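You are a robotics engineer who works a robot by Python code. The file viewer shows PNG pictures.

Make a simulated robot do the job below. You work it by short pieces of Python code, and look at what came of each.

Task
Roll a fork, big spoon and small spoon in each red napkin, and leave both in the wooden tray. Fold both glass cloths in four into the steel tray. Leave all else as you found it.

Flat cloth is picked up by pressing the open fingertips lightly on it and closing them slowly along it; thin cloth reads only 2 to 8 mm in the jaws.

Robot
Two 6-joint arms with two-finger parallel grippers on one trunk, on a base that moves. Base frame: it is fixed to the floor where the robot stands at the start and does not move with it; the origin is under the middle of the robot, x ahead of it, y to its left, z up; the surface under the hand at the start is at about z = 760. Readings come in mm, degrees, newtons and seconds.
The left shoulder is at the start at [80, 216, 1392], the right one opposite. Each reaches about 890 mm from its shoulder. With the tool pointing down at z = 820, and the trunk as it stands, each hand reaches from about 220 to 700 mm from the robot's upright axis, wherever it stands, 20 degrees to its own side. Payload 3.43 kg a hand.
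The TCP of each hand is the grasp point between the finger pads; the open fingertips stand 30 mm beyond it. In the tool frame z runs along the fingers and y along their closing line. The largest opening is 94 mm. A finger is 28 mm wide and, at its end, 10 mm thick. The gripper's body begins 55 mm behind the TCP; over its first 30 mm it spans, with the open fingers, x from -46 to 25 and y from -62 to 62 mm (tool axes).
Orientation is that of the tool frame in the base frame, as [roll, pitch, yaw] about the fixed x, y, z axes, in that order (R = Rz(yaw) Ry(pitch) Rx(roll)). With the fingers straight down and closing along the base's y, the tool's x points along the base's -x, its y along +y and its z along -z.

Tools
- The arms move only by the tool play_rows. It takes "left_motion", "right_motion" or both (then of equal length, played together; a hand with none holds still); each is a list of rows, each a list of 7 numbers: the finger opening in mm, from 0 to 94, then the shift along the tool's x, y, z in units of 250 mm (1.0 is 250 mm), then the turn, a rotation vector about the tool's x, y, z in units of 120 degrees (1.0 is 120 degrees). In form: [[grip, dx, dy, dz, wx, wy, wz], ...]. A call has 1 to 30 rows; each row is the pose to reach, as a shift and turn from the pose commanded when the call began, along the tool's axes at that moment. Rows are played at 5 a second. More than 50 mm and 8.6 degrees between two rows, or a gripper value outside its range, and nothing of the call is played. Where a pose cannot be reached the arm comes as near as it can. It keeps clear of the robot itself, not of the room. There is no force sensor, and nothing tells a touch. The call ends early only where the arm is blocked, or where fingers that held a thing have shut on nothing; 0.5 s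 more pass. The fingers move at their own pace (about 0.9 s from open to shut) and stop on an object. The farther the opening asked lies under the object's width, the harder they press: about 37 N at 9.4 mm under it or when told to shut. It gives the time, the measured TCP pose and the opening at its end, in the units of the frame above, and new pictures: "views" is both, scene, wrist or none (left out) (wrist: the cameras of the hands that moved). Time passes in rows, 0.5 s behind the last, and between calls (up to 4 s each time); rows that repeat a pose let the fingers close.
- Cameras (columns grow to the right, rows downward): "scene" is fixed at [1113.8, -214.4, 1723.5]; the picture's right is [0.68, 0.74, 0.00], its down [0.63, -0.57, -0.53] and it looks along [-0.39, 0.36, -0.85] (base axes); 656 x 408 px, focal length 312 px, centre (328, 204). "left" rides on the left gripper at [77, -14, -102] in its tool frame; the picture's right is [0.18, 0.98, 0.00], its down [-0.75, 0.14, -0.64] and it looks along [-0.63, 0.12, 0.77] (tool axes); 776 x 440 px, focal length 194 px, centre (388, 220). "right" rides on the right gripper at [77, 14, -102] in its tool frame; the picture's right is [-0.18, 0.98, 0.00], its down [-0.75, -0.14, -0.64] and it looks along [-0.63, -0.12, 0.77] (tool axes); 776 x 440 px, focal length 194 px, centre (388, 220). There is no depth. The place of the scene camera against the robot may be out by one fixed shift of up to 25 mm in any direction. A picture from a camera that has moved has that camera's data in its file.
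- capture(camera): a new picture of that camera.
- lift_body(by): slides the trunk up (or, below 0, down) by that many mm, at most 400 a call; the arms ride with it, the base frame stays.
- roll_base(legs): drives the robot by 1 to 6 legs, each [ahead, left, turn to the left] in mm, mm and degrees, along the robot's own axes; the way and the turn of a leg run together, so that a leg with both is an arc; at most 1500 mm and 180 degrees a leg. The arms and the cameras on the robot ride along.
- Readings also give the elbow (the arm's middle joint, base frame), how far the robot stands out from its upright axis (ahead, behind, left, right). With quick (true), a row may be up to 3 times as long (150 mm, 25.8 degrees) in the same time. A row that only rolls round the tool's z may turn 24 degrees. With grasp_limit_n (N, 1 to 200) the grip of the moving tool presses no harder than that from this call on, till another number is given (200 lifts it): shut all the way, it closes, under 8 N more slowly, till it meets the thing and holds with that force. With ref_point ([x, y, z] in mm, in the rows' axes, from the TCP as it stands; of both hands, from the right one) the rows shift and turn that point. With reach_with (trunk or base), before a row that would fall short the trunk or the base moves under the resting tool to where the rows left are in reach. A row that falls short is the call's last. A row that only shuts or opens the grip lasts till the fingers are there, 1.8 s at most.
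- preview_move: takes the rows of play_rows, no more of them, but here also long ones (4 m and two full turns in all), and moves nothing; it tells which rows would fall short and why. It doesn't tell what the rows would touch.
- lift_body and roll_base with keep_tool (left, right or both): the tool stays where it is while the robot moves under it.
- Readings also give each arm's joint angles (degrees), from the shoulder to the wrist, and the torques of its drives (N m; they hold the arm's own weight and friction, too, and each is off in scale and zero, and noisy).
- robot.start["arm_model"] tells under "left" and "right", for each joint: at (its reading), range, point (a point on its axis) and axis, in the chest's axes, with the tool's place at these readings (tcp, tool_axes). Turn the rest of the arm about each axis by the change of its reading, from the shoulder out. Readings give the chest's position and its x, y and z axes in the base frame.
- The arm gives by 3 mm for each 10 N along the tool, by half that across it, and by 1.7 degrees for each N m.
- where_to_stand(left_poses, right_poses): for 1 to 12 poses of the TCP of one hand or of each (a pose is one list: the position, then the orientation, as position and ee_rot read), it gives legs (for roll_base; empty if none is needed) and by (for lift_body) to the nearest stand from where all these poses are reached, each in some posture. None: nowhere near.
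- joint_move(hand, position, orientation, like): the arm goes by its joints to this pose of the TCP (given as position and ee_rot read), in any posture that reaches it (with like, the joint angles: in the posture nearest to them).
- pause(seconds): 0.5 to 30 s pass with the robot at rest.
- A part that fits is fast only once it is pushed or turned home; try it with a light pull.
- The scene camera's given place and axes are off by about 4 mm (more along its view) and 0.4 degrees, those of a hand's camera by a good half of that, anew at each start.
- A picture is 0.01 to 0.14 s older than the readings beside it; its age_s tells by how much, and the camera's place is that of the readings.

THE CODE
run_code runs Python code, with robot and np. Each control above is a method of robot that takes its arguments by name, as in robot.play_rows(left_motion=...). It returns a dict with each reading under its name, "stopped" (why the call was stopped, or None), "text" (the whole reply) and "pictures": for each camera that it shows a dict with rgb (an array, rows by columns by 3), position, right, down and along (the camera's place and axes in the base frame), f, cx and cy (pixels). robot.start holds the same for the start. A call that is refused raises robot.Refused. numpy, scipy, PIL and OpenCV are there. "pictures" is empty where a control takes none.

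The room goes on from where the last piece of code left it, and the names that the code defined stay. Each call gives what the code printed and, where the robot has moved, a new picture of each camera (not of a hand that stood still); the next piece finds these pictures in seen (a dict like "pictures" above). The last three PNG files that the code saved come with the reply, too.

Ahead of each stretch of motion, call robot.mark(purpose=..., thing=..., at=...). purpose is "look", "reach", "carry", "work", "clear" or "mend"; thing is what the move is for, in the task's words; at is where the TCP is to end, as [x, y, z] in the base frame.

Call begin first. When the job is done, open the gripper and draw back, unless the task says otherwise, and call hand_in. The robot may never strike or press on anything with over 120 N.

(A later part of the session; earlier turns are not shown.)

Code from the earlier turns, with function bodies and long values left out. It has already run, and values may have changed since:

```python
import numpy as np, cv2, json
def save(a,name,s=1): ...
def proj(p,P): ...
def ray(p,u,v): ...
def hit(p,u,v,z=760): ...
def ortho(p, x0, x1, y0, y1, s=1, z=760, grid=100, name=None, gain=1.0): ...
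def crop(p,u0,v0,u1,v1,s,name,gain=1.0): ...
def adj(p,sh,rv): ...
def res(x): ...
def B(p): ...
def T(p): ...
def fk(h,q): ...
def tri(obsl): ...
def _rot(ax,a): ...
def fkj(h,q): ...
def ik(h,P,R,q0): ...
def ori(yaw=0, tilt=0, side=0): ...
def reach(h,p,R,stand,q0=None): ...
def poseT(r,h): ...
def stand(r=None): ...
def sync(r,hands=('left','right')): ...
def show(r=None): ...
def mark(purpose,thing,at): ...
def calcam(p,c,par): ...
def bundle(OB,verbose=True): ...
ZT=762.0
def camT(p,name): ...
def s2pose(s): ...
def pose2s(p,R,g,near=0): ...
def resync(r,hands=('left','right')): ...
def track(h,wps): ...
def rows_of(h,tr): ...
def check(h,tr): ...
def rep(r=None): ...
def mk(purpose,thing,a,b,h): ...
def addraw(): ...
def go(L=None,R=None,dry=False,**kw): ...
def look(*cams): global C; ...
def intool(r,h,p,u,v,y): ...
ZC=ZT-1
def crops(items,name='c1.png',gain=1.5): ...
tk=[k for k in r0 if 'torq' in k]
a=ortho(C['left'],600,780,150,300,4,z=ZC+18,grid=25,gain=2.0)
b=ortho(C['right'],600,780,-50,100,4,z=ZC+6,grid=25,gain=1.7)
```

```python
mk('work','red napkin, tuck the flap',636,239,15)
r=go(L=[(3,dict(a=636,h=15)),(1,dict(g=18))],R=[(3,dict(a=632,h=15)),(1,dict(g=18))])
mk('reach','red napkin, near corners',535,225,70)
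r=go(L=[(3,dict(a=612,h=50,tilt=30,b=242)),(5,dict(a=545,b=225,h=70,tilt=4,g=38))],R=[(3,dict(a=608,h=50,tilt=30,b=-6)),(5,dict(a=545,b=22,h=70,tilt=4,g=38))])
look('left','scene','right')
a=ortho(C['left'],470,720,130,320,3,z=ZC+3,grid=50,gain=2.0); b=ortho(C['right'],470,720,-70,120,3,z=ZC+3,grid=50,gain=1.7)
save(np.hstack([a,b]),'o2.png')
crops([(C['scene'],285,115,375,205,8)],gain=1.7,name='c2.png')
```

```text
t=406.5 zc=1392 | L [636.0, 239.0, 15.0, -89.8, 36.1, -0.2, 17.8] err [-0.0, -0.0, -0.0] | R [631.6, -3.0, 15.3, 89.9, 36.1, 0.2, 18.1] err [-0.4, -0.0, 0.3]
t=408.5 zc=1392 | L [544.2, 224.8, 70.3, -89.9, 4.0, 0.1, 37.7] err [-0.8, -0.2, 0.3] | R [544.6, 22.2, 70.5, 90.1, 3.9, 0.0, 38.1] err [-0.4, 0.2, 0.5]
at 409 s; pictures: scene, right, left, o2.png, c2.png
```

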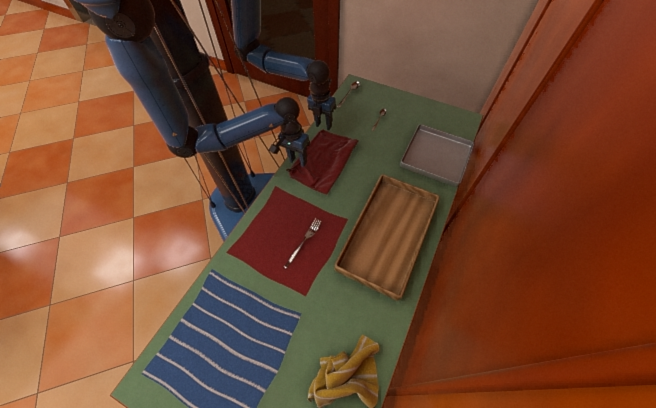

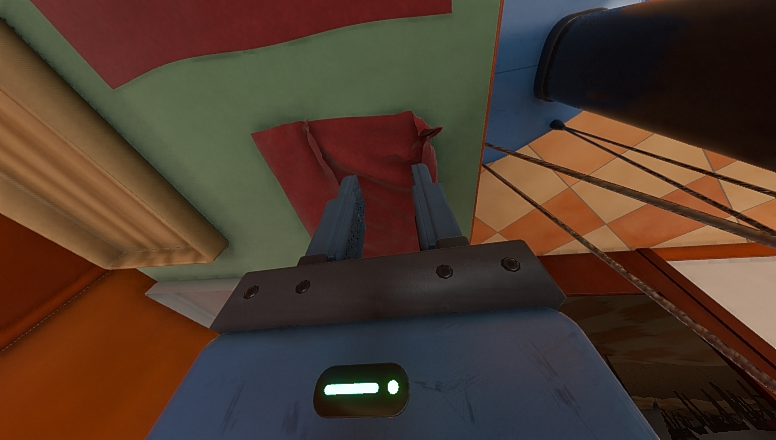

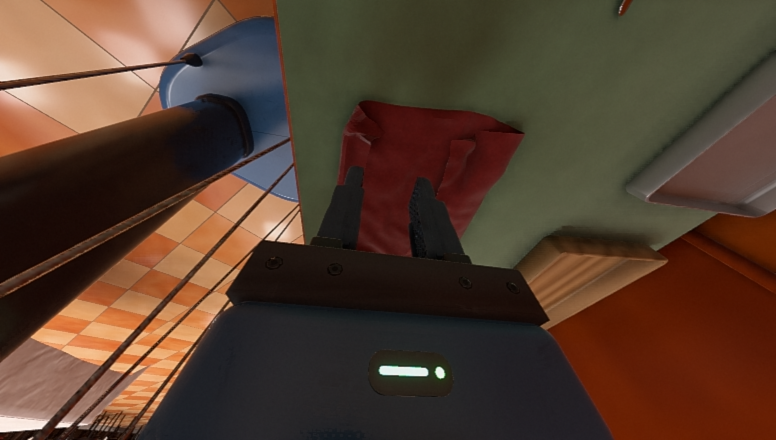

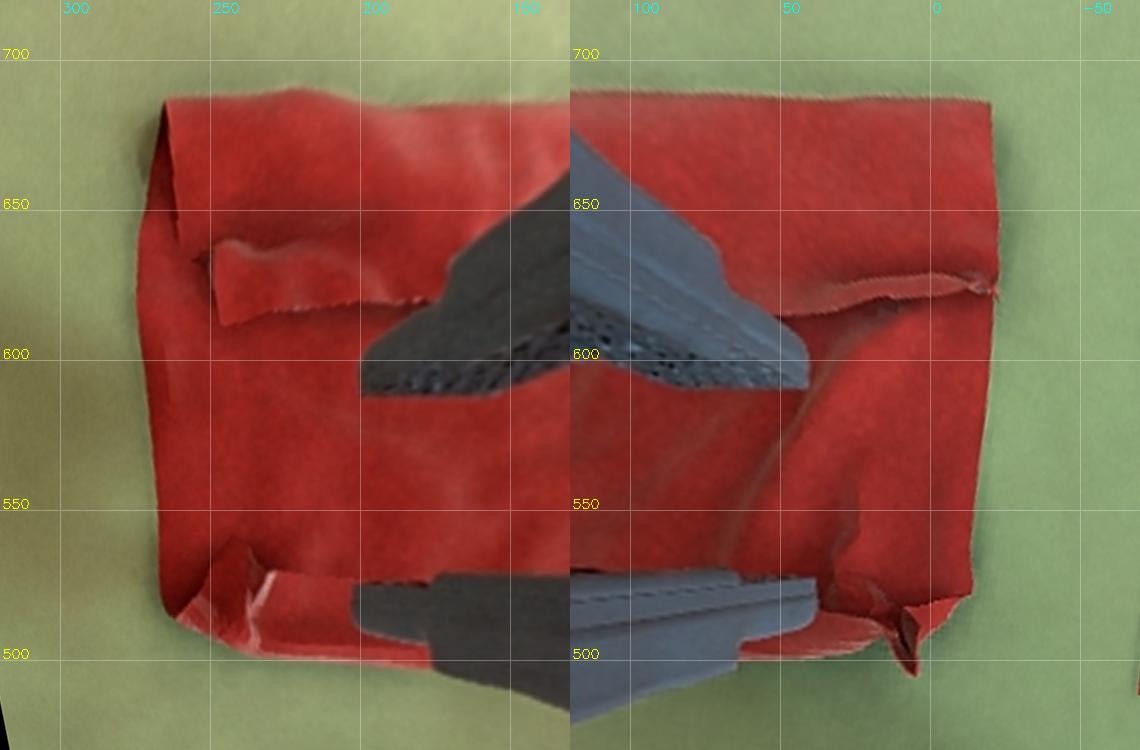

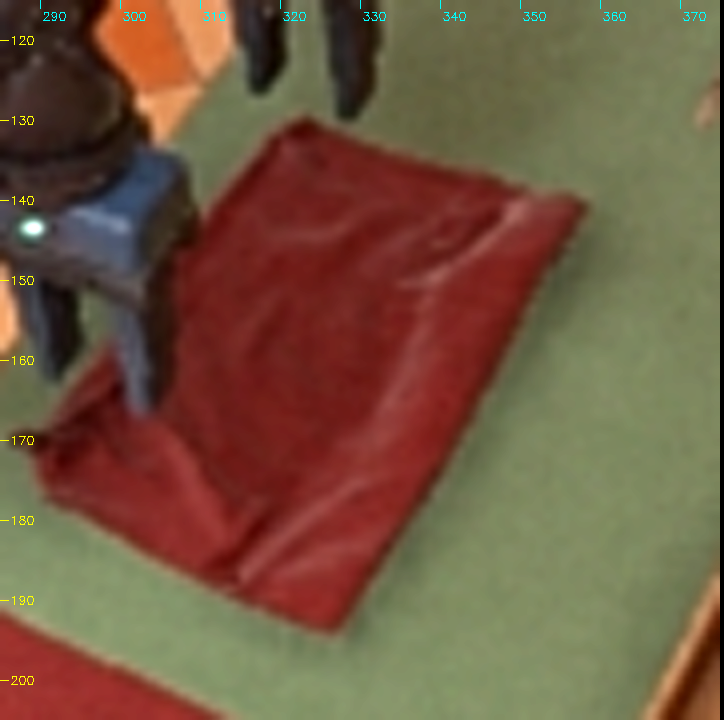

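```python
mk('reach','red napkin, near corners',521,240,-3)
r=go(L=[(4,dict(a=521,b=240,h=20,tilt=0,g=45)),(3,dict(h=-3))],R=[(4,dict(a=519,b=10,h=20,tilt=0,g=45)),(3,dict(h=-3))])
mk('work','red napkin, roll it over the cutlery',728,240,26)
r=go(L=[(2,dict(g=0))],R=[(2,dict(g=0))])
assert r['left_grip_width']>1 and r['right_grip_width']>1
path=[(4,548,56,4),(4,622,92,0),(4,690,68,-8),(4,728,27,-15)]
r=go(L=[(n,dict(a=a,h=h,tilt=t)) for n,a,h,t in path],R=[(n,dict(a=a+i*2,h=h,tilt=t)) for i,(n,a,h,t) in enumerate(path)])
look('left','scene','right')
crops([(C['left'],220,90,490,260,3),(C['right'],280,90,550,260,3)],gain=1.8)
crops([(C['scene'],300,120,390,210,8)],gain=1.7,name='c2.png')
a=ortho(C['left'],580,800,130,320,3,z=ZC+8,grid=50,gain=2.0); b=ortho(C['right'],580,800,-70,120,3,z=ZC+8,grid=50,gain=1.7)
save(np.hstack([a,b]),'o2.png')
```

```text
t=410.2 zc=1392 | L [521.0, 240.0, -1.1, -90.0, 0.6, -0.1, 44.8] err [-0.0, 0.0, 1.9] | R [518.3, 10.2, -1.0, 90.1, 0.3, 0.0, 45.1] err [-0.7, 0.2, 2.0]
t=416.8 zc=1392 | L [522.7, 239.8, -0.7, -90.0, 0.4, -0.1, 7.8] err [1.7, -0.2, 2.3] | R [520.3, 10.9, -0.9, 90.1, 0.3, -0.1, 3.3] err [1.3, 0.9, 2.1]
t=420.5 zc=1392 | L [728.1, 240.3, 27.3, -90.0, -15.2, 0.1, 7.4] err [0.1, 0.3, 0.3] | R [734.2, 10.2, 27.7, 89.9, -14.9, -0.2, 3.3] err [0.2, 0.2, 0.7]
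at 421 s; pictures: scene, right, left, c1.png, c2.png, o2.png
```

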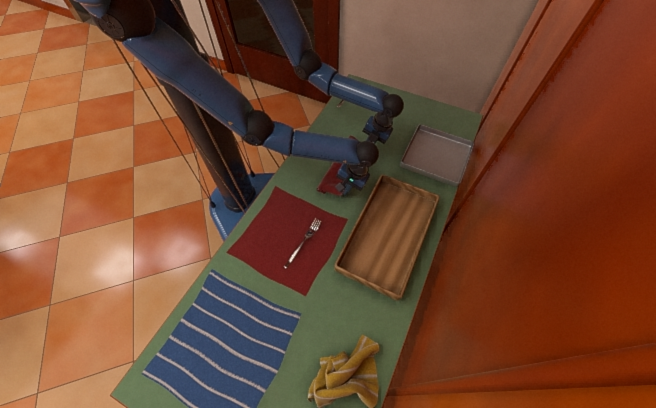

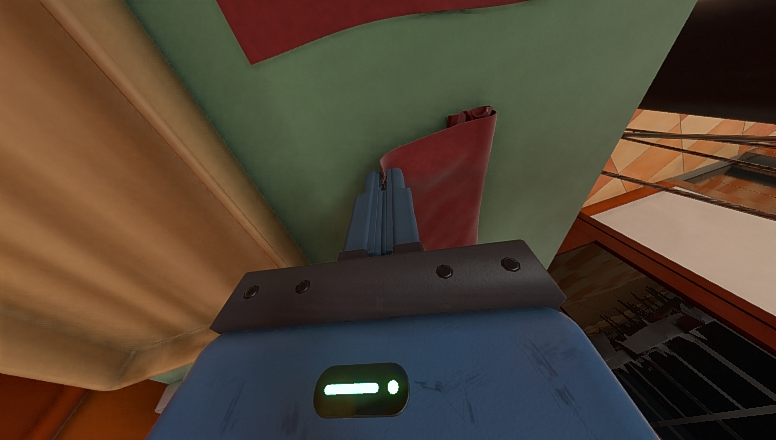

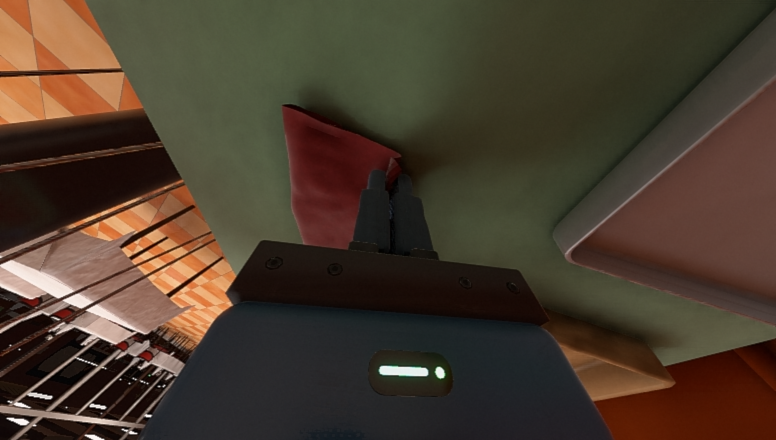

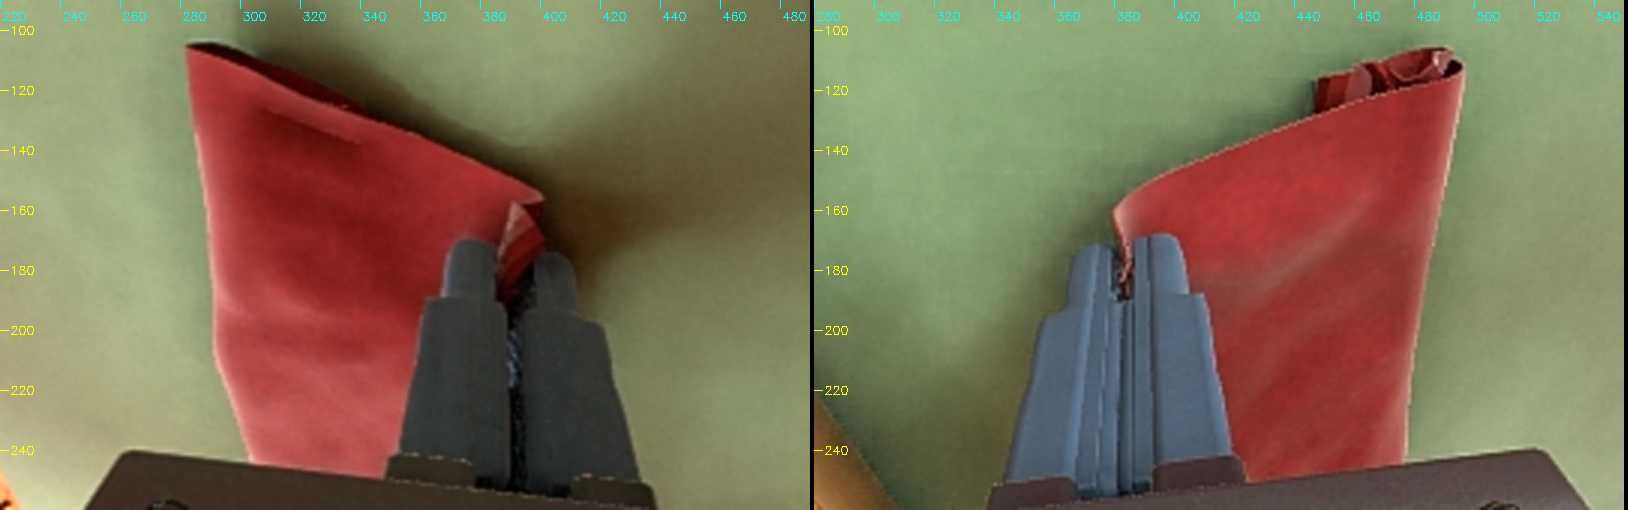

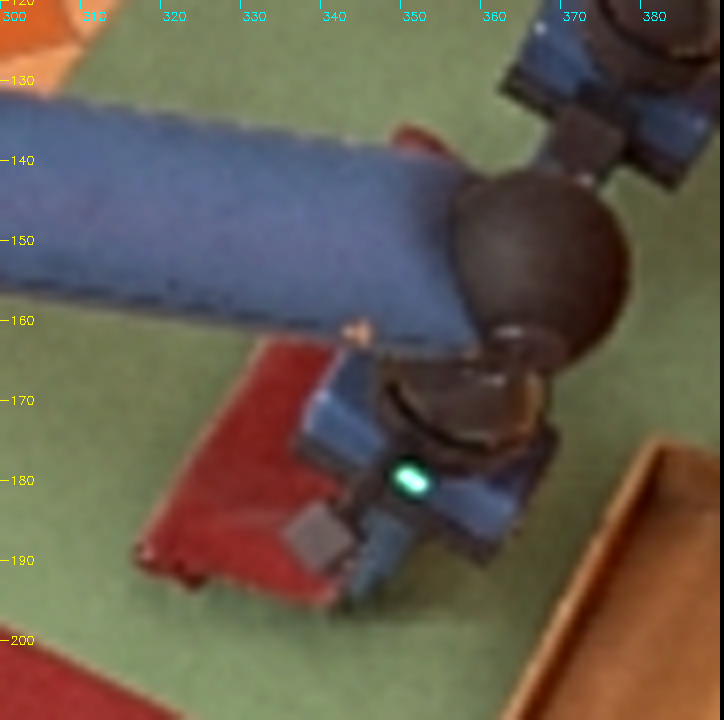

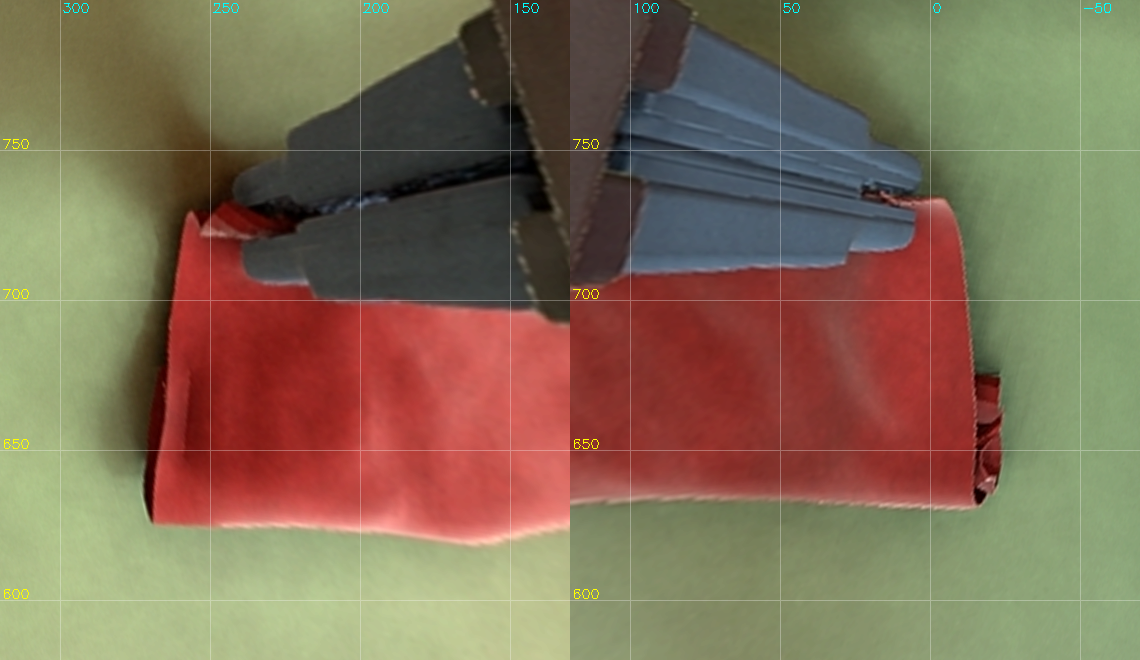

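```python
mk('work','red napkin, snug the roll',742,240,12)
r=go(L=[(4,dict(a=741,h=11,tilt=-12)),(1,dict(g=20))],R=[(4,dict(a=745,h=11,tilt=-12)),(1,dict(g=20))])
mk('reach','napkin roll, its ends',662,255,60)
r=go(L=[(3,dict(a=748,h=52,b=242,g=30)),(5,dict(a=668,b=250,h=66,tilt=0,g=72))],R=[(3,dict(a=752,h=52,b=8,g=30)),(5,dict(a=668,b=0,h=66,tilt=0,g=72))])
look('left','scene','right')
crops([(C['left'],270,70,540,260,3),(C['right'],250,70,520,260,3)],gain=1.8)
crops([(C['scene'],300,120,390,210,8)],gain=1.7,name='c2.png')
a=ortho(C['left'],580,800,130,320,3,z=ZC+8,grid=25,gain=2.0); b=ortho(C['right'],580,800,-70,120,3,z=ZC+8,grid=25,gain=1.7)
save(np.hstack([a,b]),'o2.png')
```

```text
t=422.0 zc=1392 | L [740.7, 240.3, 10.9, -90.0, -12.1, -0.3, 20.4] err [-0.3, 0.3, -0.1] | R [744.9, 10.2, 11.3, 89.9, -11.9, 0.2, 20.4] err [-0.1, 0.2, 0.3]
t=424.1 zc=1392 | L [667.8, 250.7, 66.5, -89.9, -0.1, -0.3, 71.8] err [-0.2, 0.7, 0.5] | R [667.4, 0.5, 66.7, 89.8, -0.1, 0.0, 72.2] err [-0.6, 0.5, 0.7]
at 424 s; pictures: scene, right, left, c1.png, c2.png, o2.png
```

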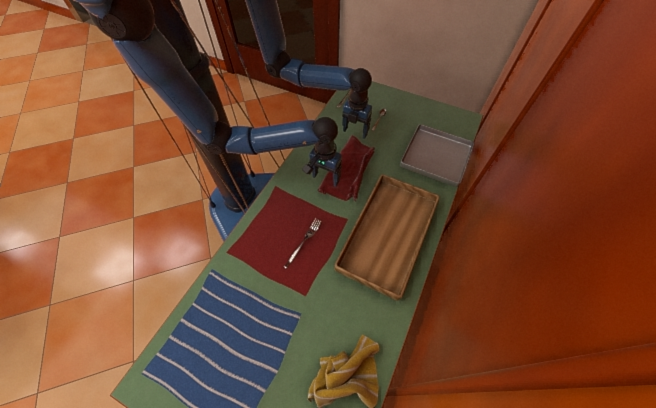

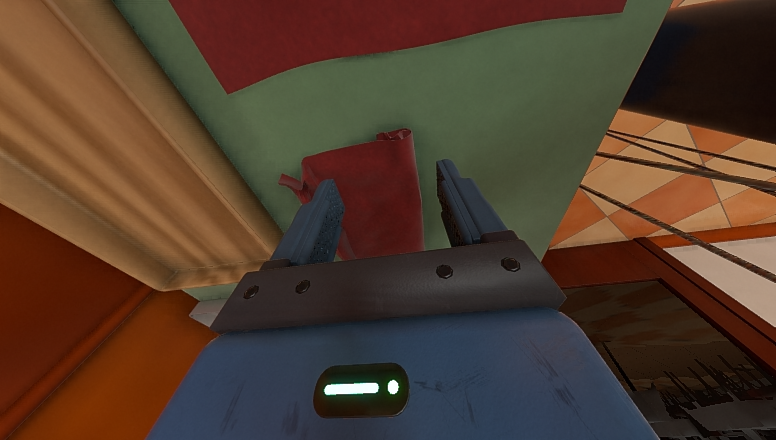

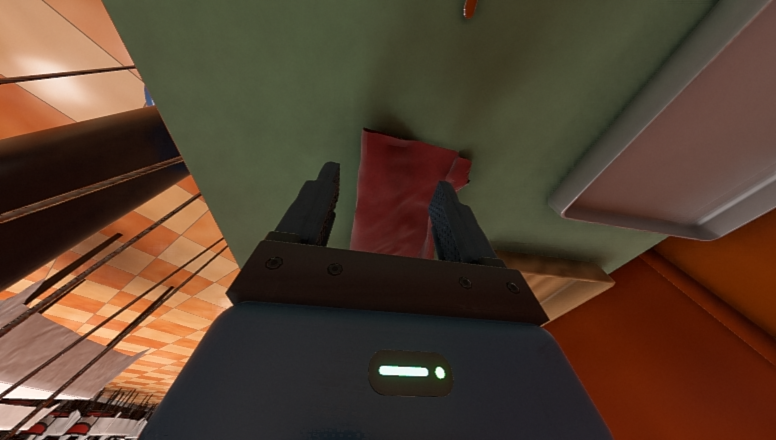

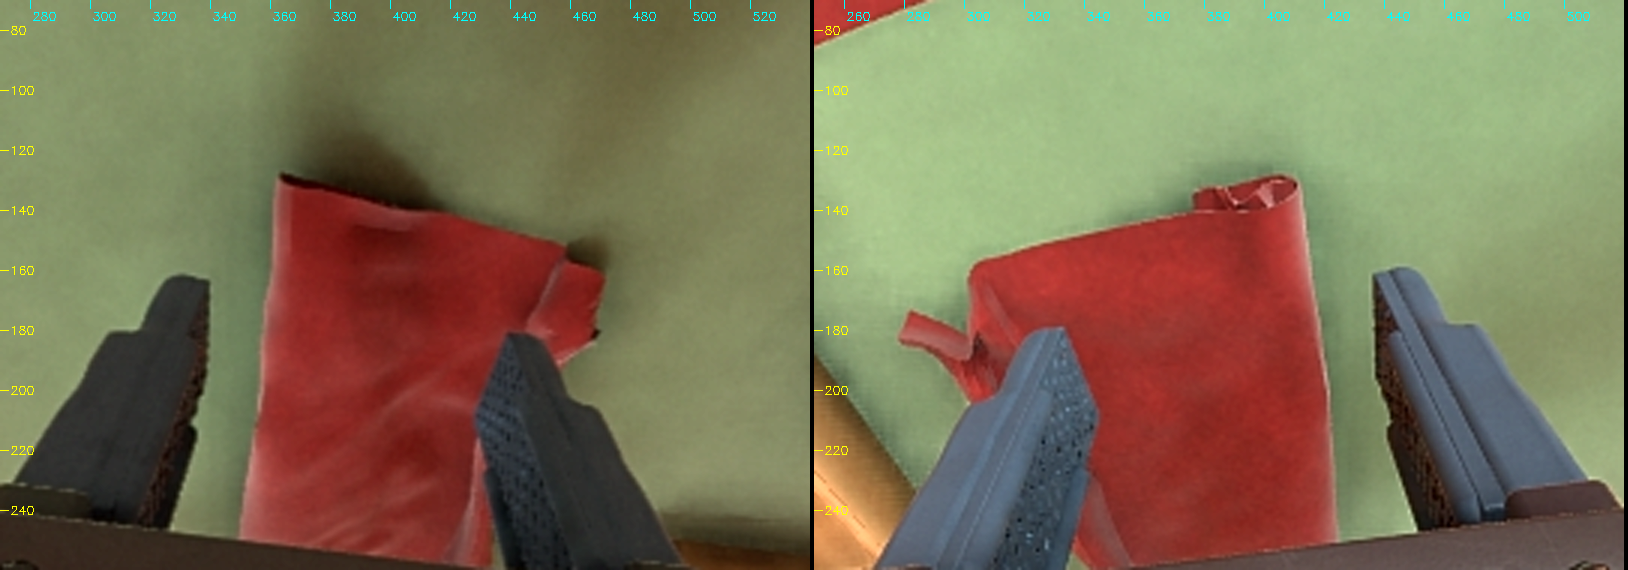

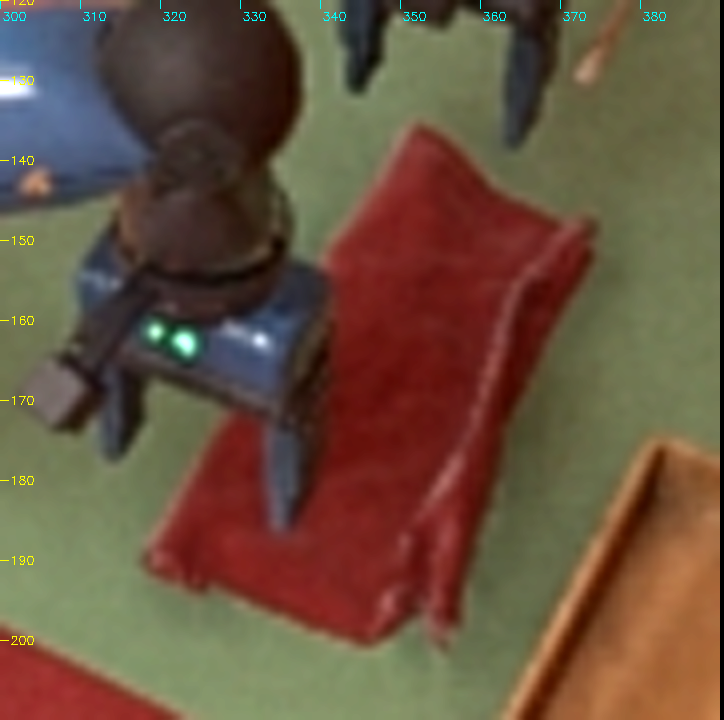

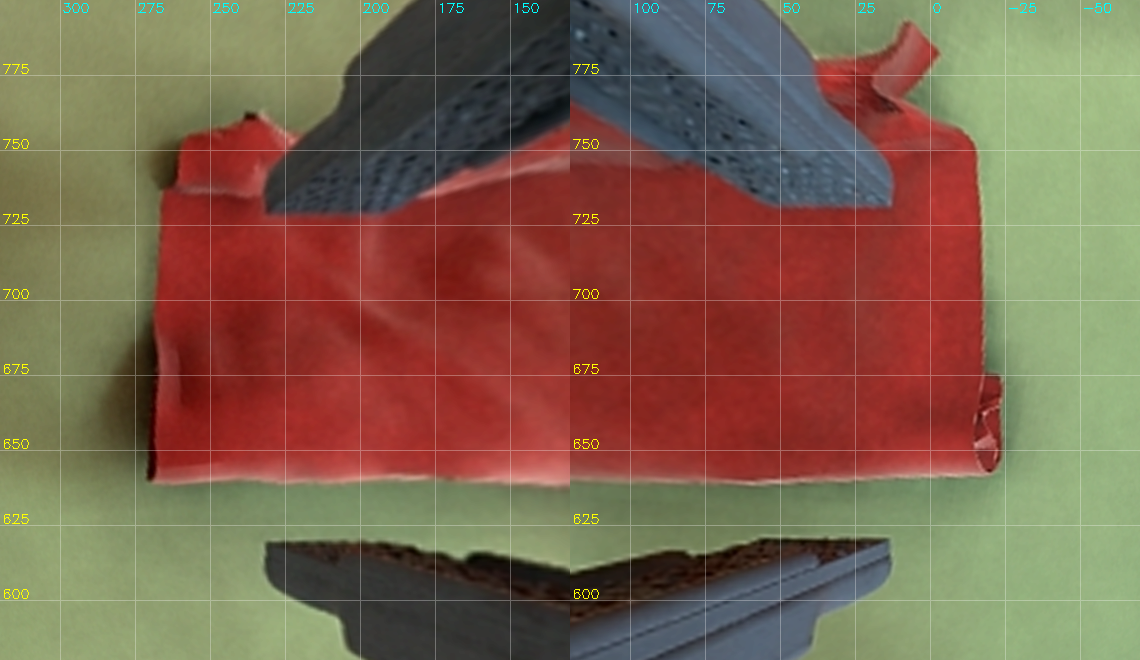

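```python
mk('reach','napkin roll, its ends',664,257,0.5)
r=go(L=[(3,dict(a=664,b=258,h=22,g=68)),(3,dict(h=0.5))],R=[(3,dict(a=660,b=-8,h=22,g=62)),(3,dict(h=0.5))])
look('left','right'); c0=dict(C)
r=go(L=[(2,dict(g=24,b=256)),(1,dict(g=0))],R=[(2,dict(g=24,b=-6)),(1,dict(g=0))],grasp_limit_n=30)
look('left','right'); 
crops([(c0['left'],310,110,480,250,3),(c0['right'],300,110,470,250,3)],gain=1.8,name='c2.png')
crops([(C['left'],310,110,480,250,4),(C['right'],300,110,470,250,4)],gain=1.8)
for k in tk: print(k,np.round(r[k],2))
```

```text
t=425.7 zc=1392 | L [664.3, 258.0, 0.6, -89.9, 0.2, -0.1, 67.7] err [0.3, 0.0, 0.1] | R [660.3, -7.9, 0.8, 89.8, -0.1, -0.1, 62.2] err [0.3, 0.1, 0.3]
t=432.2 zc=1392 | L [664.1, 256.4, 0.7, -90.0, 0.1, -0.1, 6.7] err [0.1, 0.4, 0.2] | R [660.4, -6.0, 0.9, 89.8, -0.1, -0.1, 4.8] err [0.4, 0.0, 0.4]
left_joint torques [ 2.14  8.98  0.92  8.62 -0.05  0.13  0.19]
right_joint torques [-0.26 10.22 -1.68  6.06  0.02 -0.21 -0.08]
at 432 s; pictures: scene, right, left, c2.png, c1.png
```

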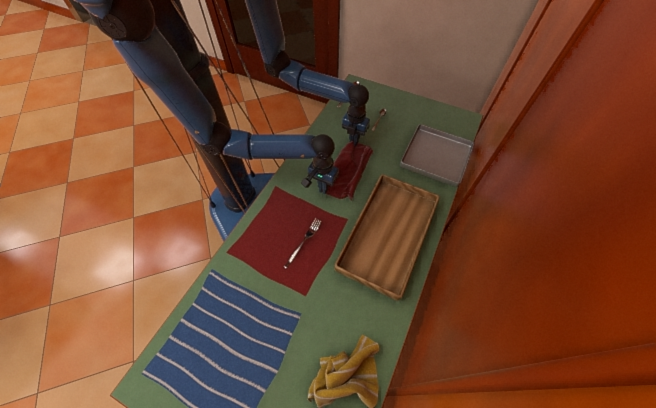

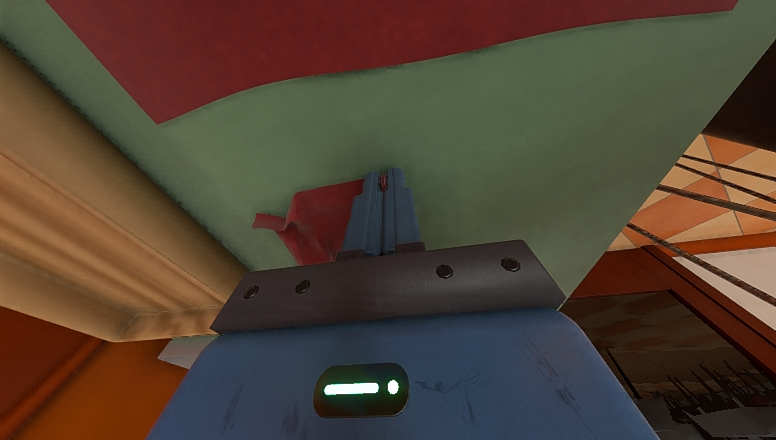

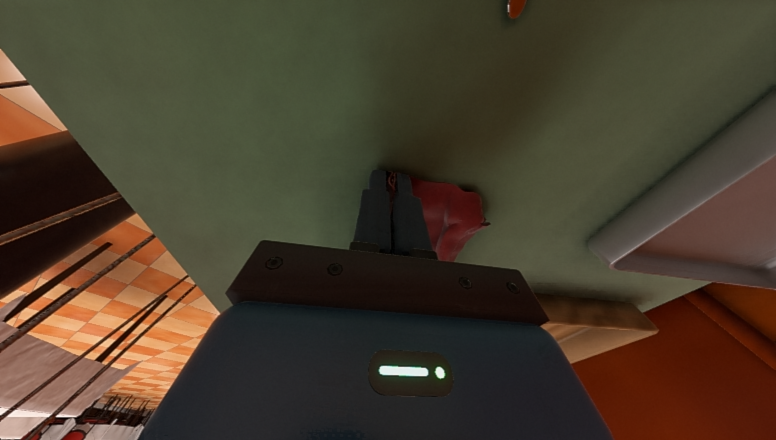

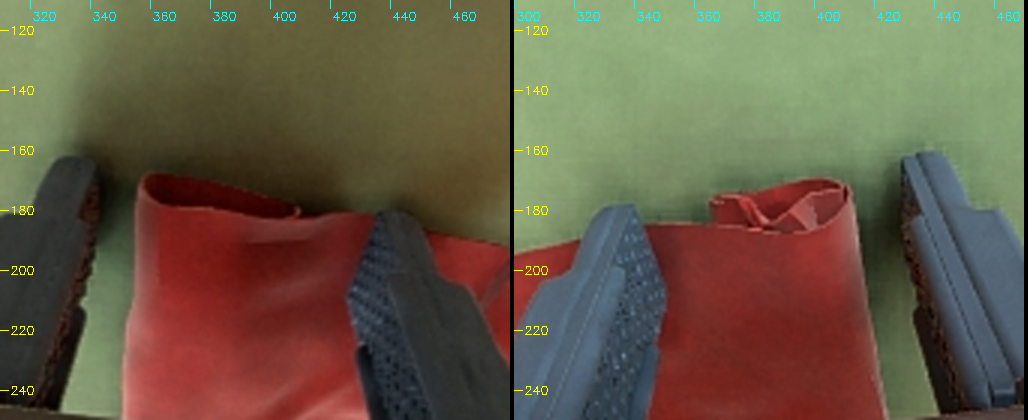

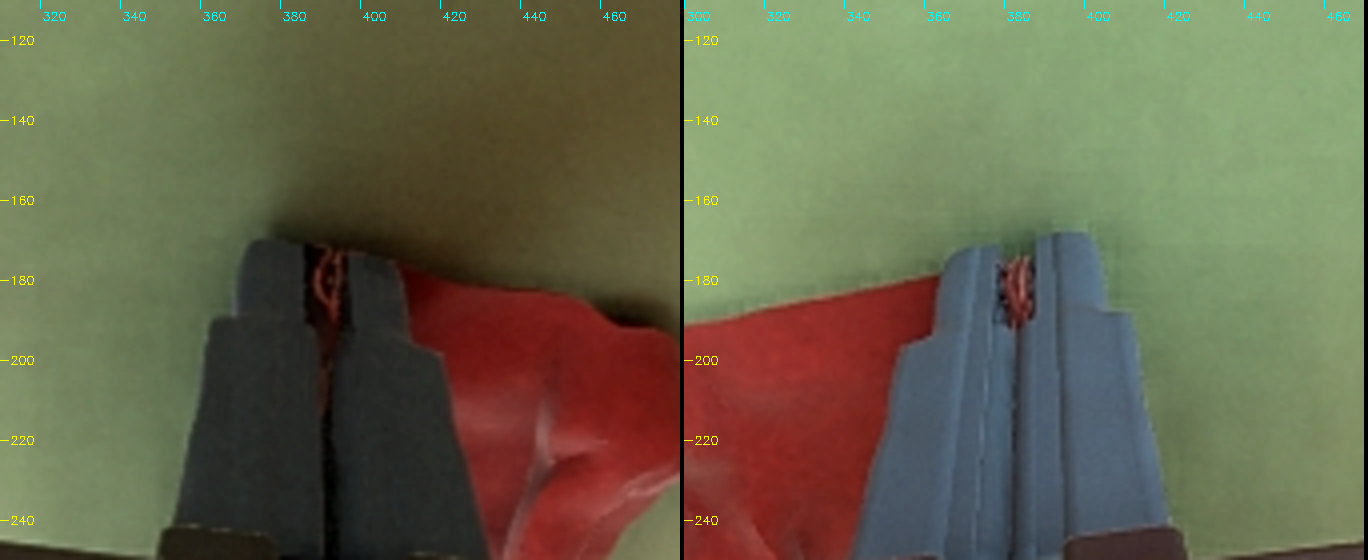

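```python
mk('carry','napkin roll to the wooden tray',760,78,118)
r=go(L=[(5,dict(a=672,b=252,h=55,tilt=4)),(4,dict(a=690,b=215,h=112,tilt=10)),(7,dict(a=760,b=78,h=118,tilt=15))],
     R=[(5,dict(a=670,b=-7,h=55,tilt=4)),(4,dict(a=690,b=-44,h=112,tilt=10)),(7,dict(a=760,b=-181,h=118,tilt=15))])
for k in tk: print(k,np.round(r[k],2))
look('left','scene','right')
crops([(C['left'],290,110,500,260,4),(C['right'],280,110,490,260,4)],gain=1.8)
crops([(C['scene'],290,150,440,300,6)],gain=1.7,name='c2.png')
```

```text
t=436.4 zc=1392 | L [759.7, 77.7, 117.6, -90.3, 14.8, 0.0, 6.3] err [-0.3, -0.3, -0.4] | R [759.9, -181.2, 117.9, 89.9, 15.1, -0.1, 3.7] err [-0.1, -0.2, -0.1]
left_joint torques [ 2.54 13.5   0.52  9.35 -0.18  0.34  0.16]
right_joint torques [-0.59 11.37 -1.15  7.59 -0.2   0.24 -0.06]
at 437 s; pictures: scene, right, left, c1.png, c2.png
```

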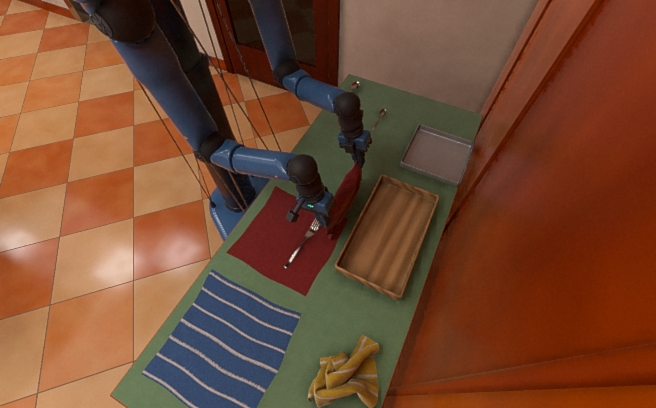

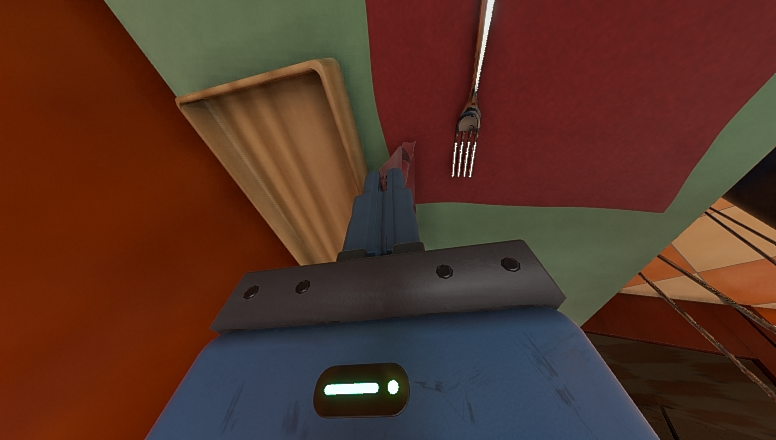

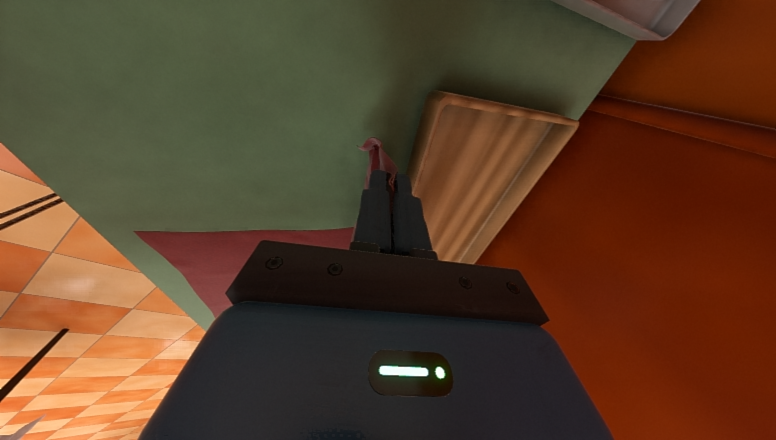

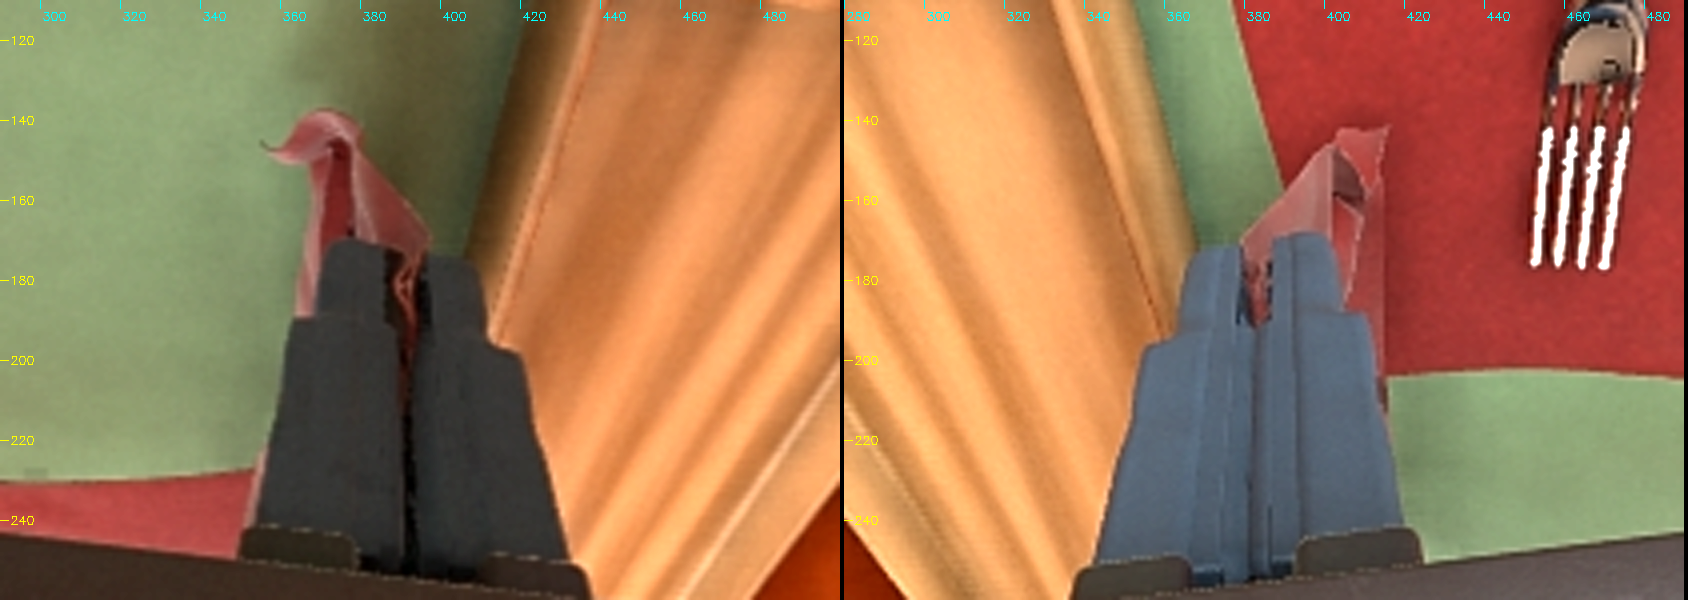

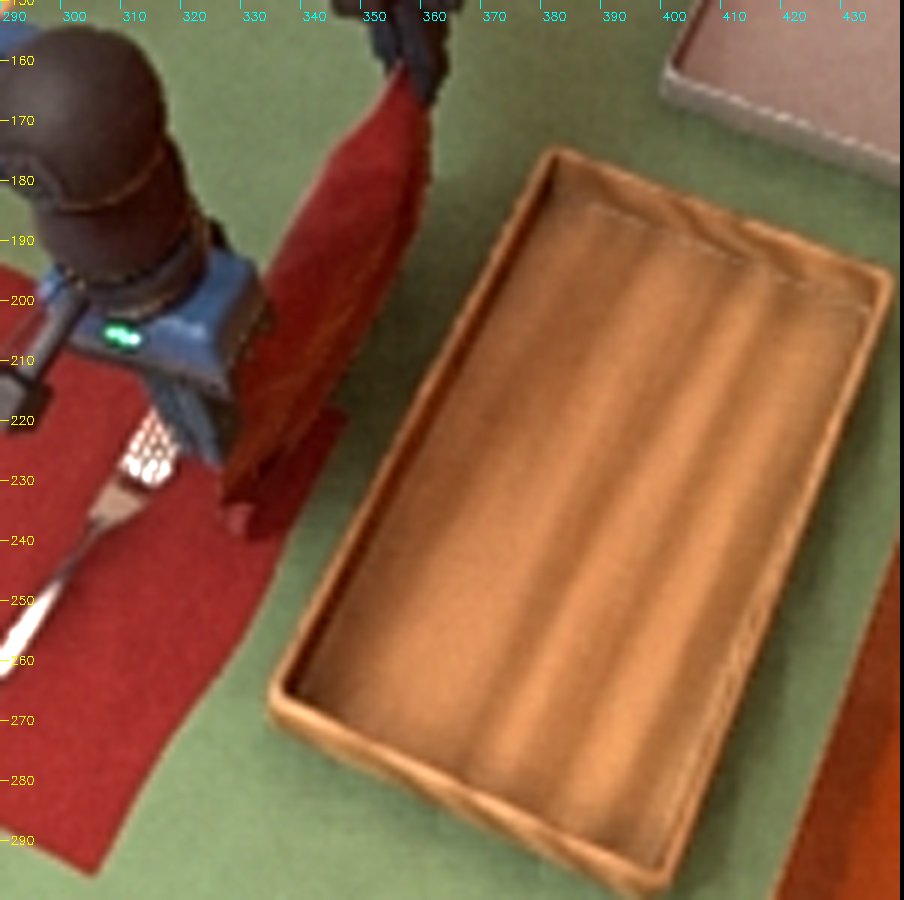

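```python
print('tail',tri([(C['scene'],330,239),(C['right'],410,142)]))
a=ortho(C['left'],780,1080,-60,200,2.5,z=ZT+39,grid=25,gain=1.6); b=ortho(C['right'],780,1080,-300,-40,2.5,z=ZT+39,grid=25,gain=1.4)
save(np.hstack([a,b]),'o1.png')
a=ortho(C['left'],780,1080,-60,200,2.5,z=ZT+5,grid=25,gain=1.6); b=ortho(C['right'],780,1080,-300,-40,2.5,z=ZT+5,grid=25,gain=1.4)
save(np.hstack([a,b]),'o2.png')
st=stand()
for a in (870,920,960,990):
  for t in (0,10,15,25,35):
    o=[]
    for h,b,y in (('left',78,-90),('right',-181,90)):
        q,e,m,_=reach(h,*s2pose([a,b,12,y,t,0,0]),(st[0],st[1],0,st[3])); o.append((round(e),round(m)))
    print(a,t,o)
```

```text
tail (array([ 766.9 , -170.25,  757.1 ]), [array([-0.3,  0.4]), array([-0.1,  1.3])])
870 0 [(12, -1), (0, 29)]
870 10 [(0, 36), (0, 44)]
870 15 [(0, 44), (0, 47)]
870 25 [(0, 54), (0, 56)]
870 35 [(0, 59), (0, 68)]
920 0 [(46, -2), (28, -2)]
920 10 [(22, 2), (1, 10)]
920 15 [(11, 6), (0, 33)]
920 25 [(0, 32), (0, 47)]
920 35 [(0, 42), (0, 54)]
960 0 [(73, -2), (56, -2)]
960 10 [(49, -2), (31, 1)]
960 15 [(39, 1), (21, 6)]
960 25 [(20, 15), (0, 22)]
960 35 [(4, 6), (0, 37)]
990 0 [(94, -2), (78, -2)]
990 10 [(70, -2), (52, -2)]
990 15 [(60, -1), (42, 1)]
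990 25 [(43, 8), (22, 15)]
990 35 [(27, 23), (5, 4)]
at 437 s; pictures: o1.png, o2.png
```

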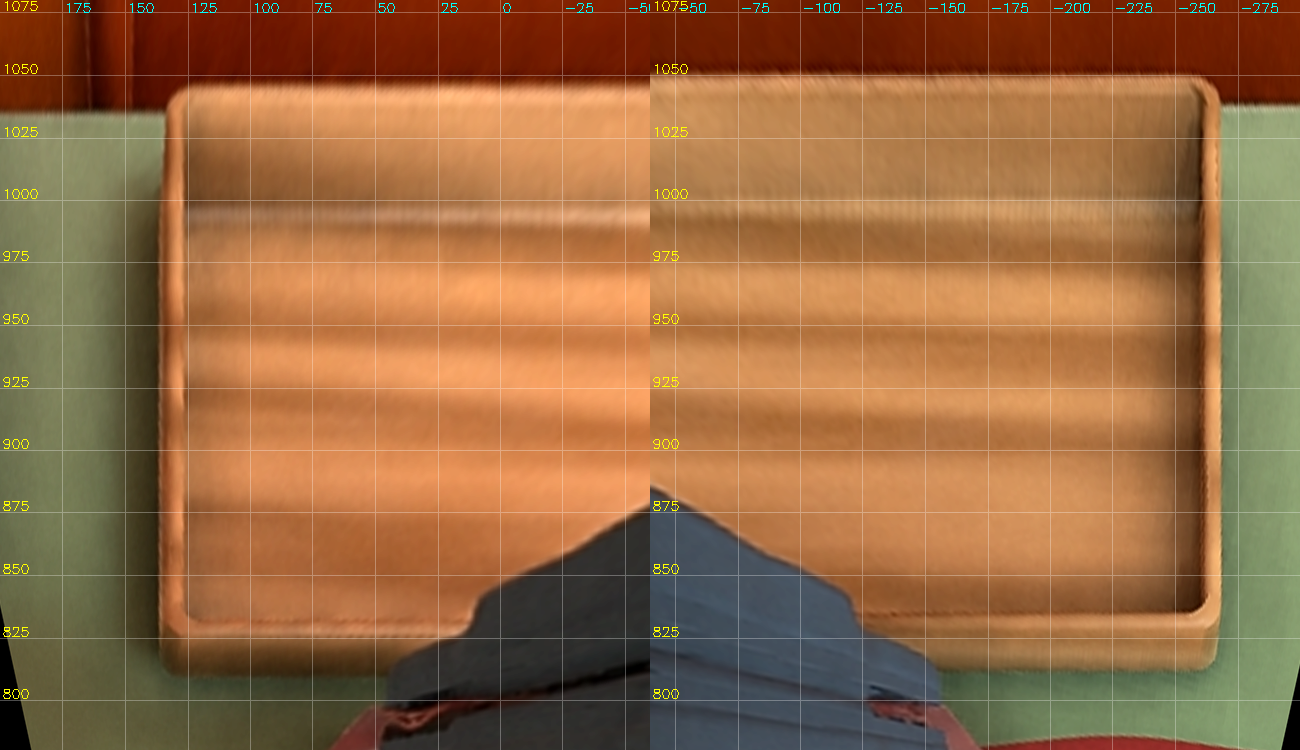

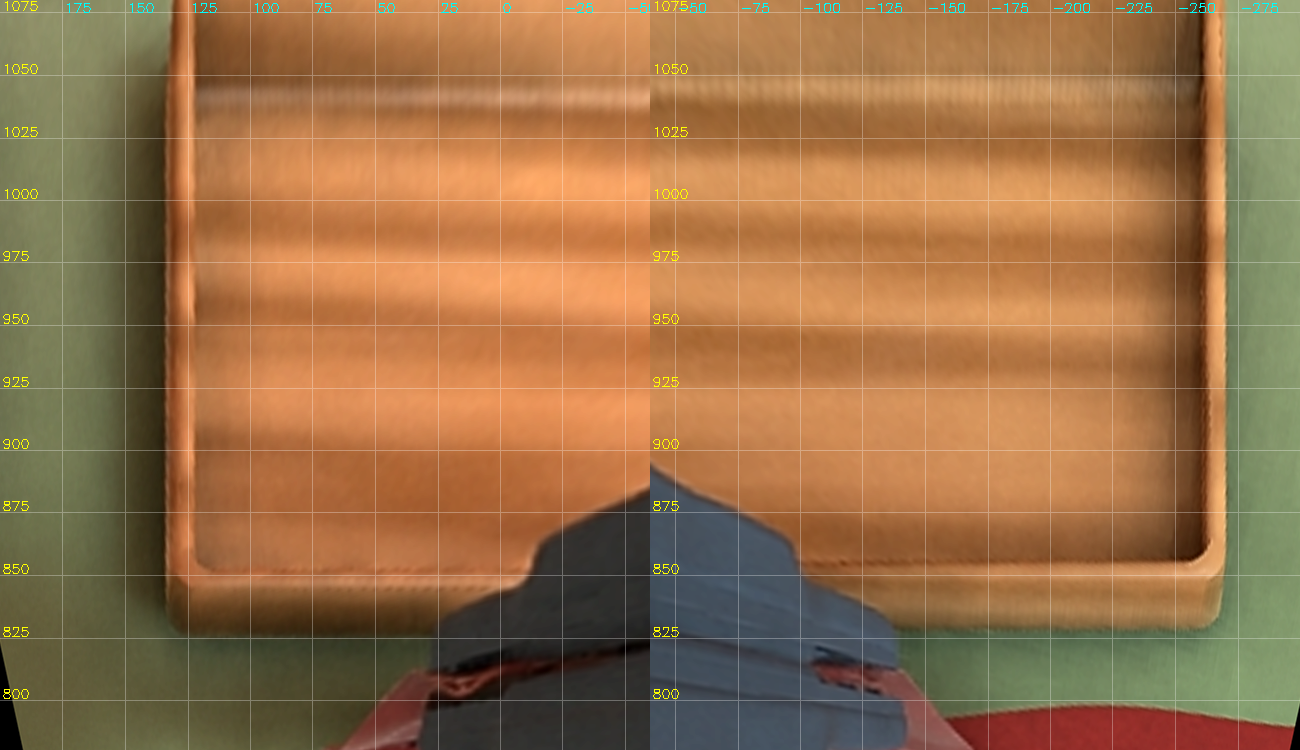

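```python
mk('work','napkin roll, lay it on its tail',738,228,4)
path=[(6,660,200,122,8),(3,632,228,108,2),(4,672,228,62,0),(4,716,228,22,-4),(3,738,228,4,-6)]
r=go(L=[(n,dict(a=a,b=b,h=h,tilt=t)) for n,a,b,h,t in path],R=[(n,dict(a=a,b=b-259,h=h,tilt=t)) for n,a,b,h,t in path])
look('left','scene','right')
crops([(C['left'],250,110,460,260,4),(C['right'],320,110,530,260,4)],gain=1.8)
crops([(C['scene'],300,130,390,220,8)],gain=1.7,name='c2.png')
a=ortho(C['left'],580,800,110,300,3,z=ZC+3,grid=25,gain=2.0); b=ortho(C['right'],580,800,-90,100,3,z=ZC+3,grid=25,gain=1.7)
save(np.hstack([a,b]),'o2.png')
```

```text
t=441.3 zc=1392 | L [737.6, 228.0, 4.8, -90.0, -5.9, -0.0, 6.3] err [-0.4, 0.0, 0.8] | R [737.7, -30.8, 6.0, 90.0, -5.7, 0.2, 3.7] err [-0.3, 0.2, 2.0]
at 441 s; pictures: scene, right, left, c1.png, c2.png, o2.png
```

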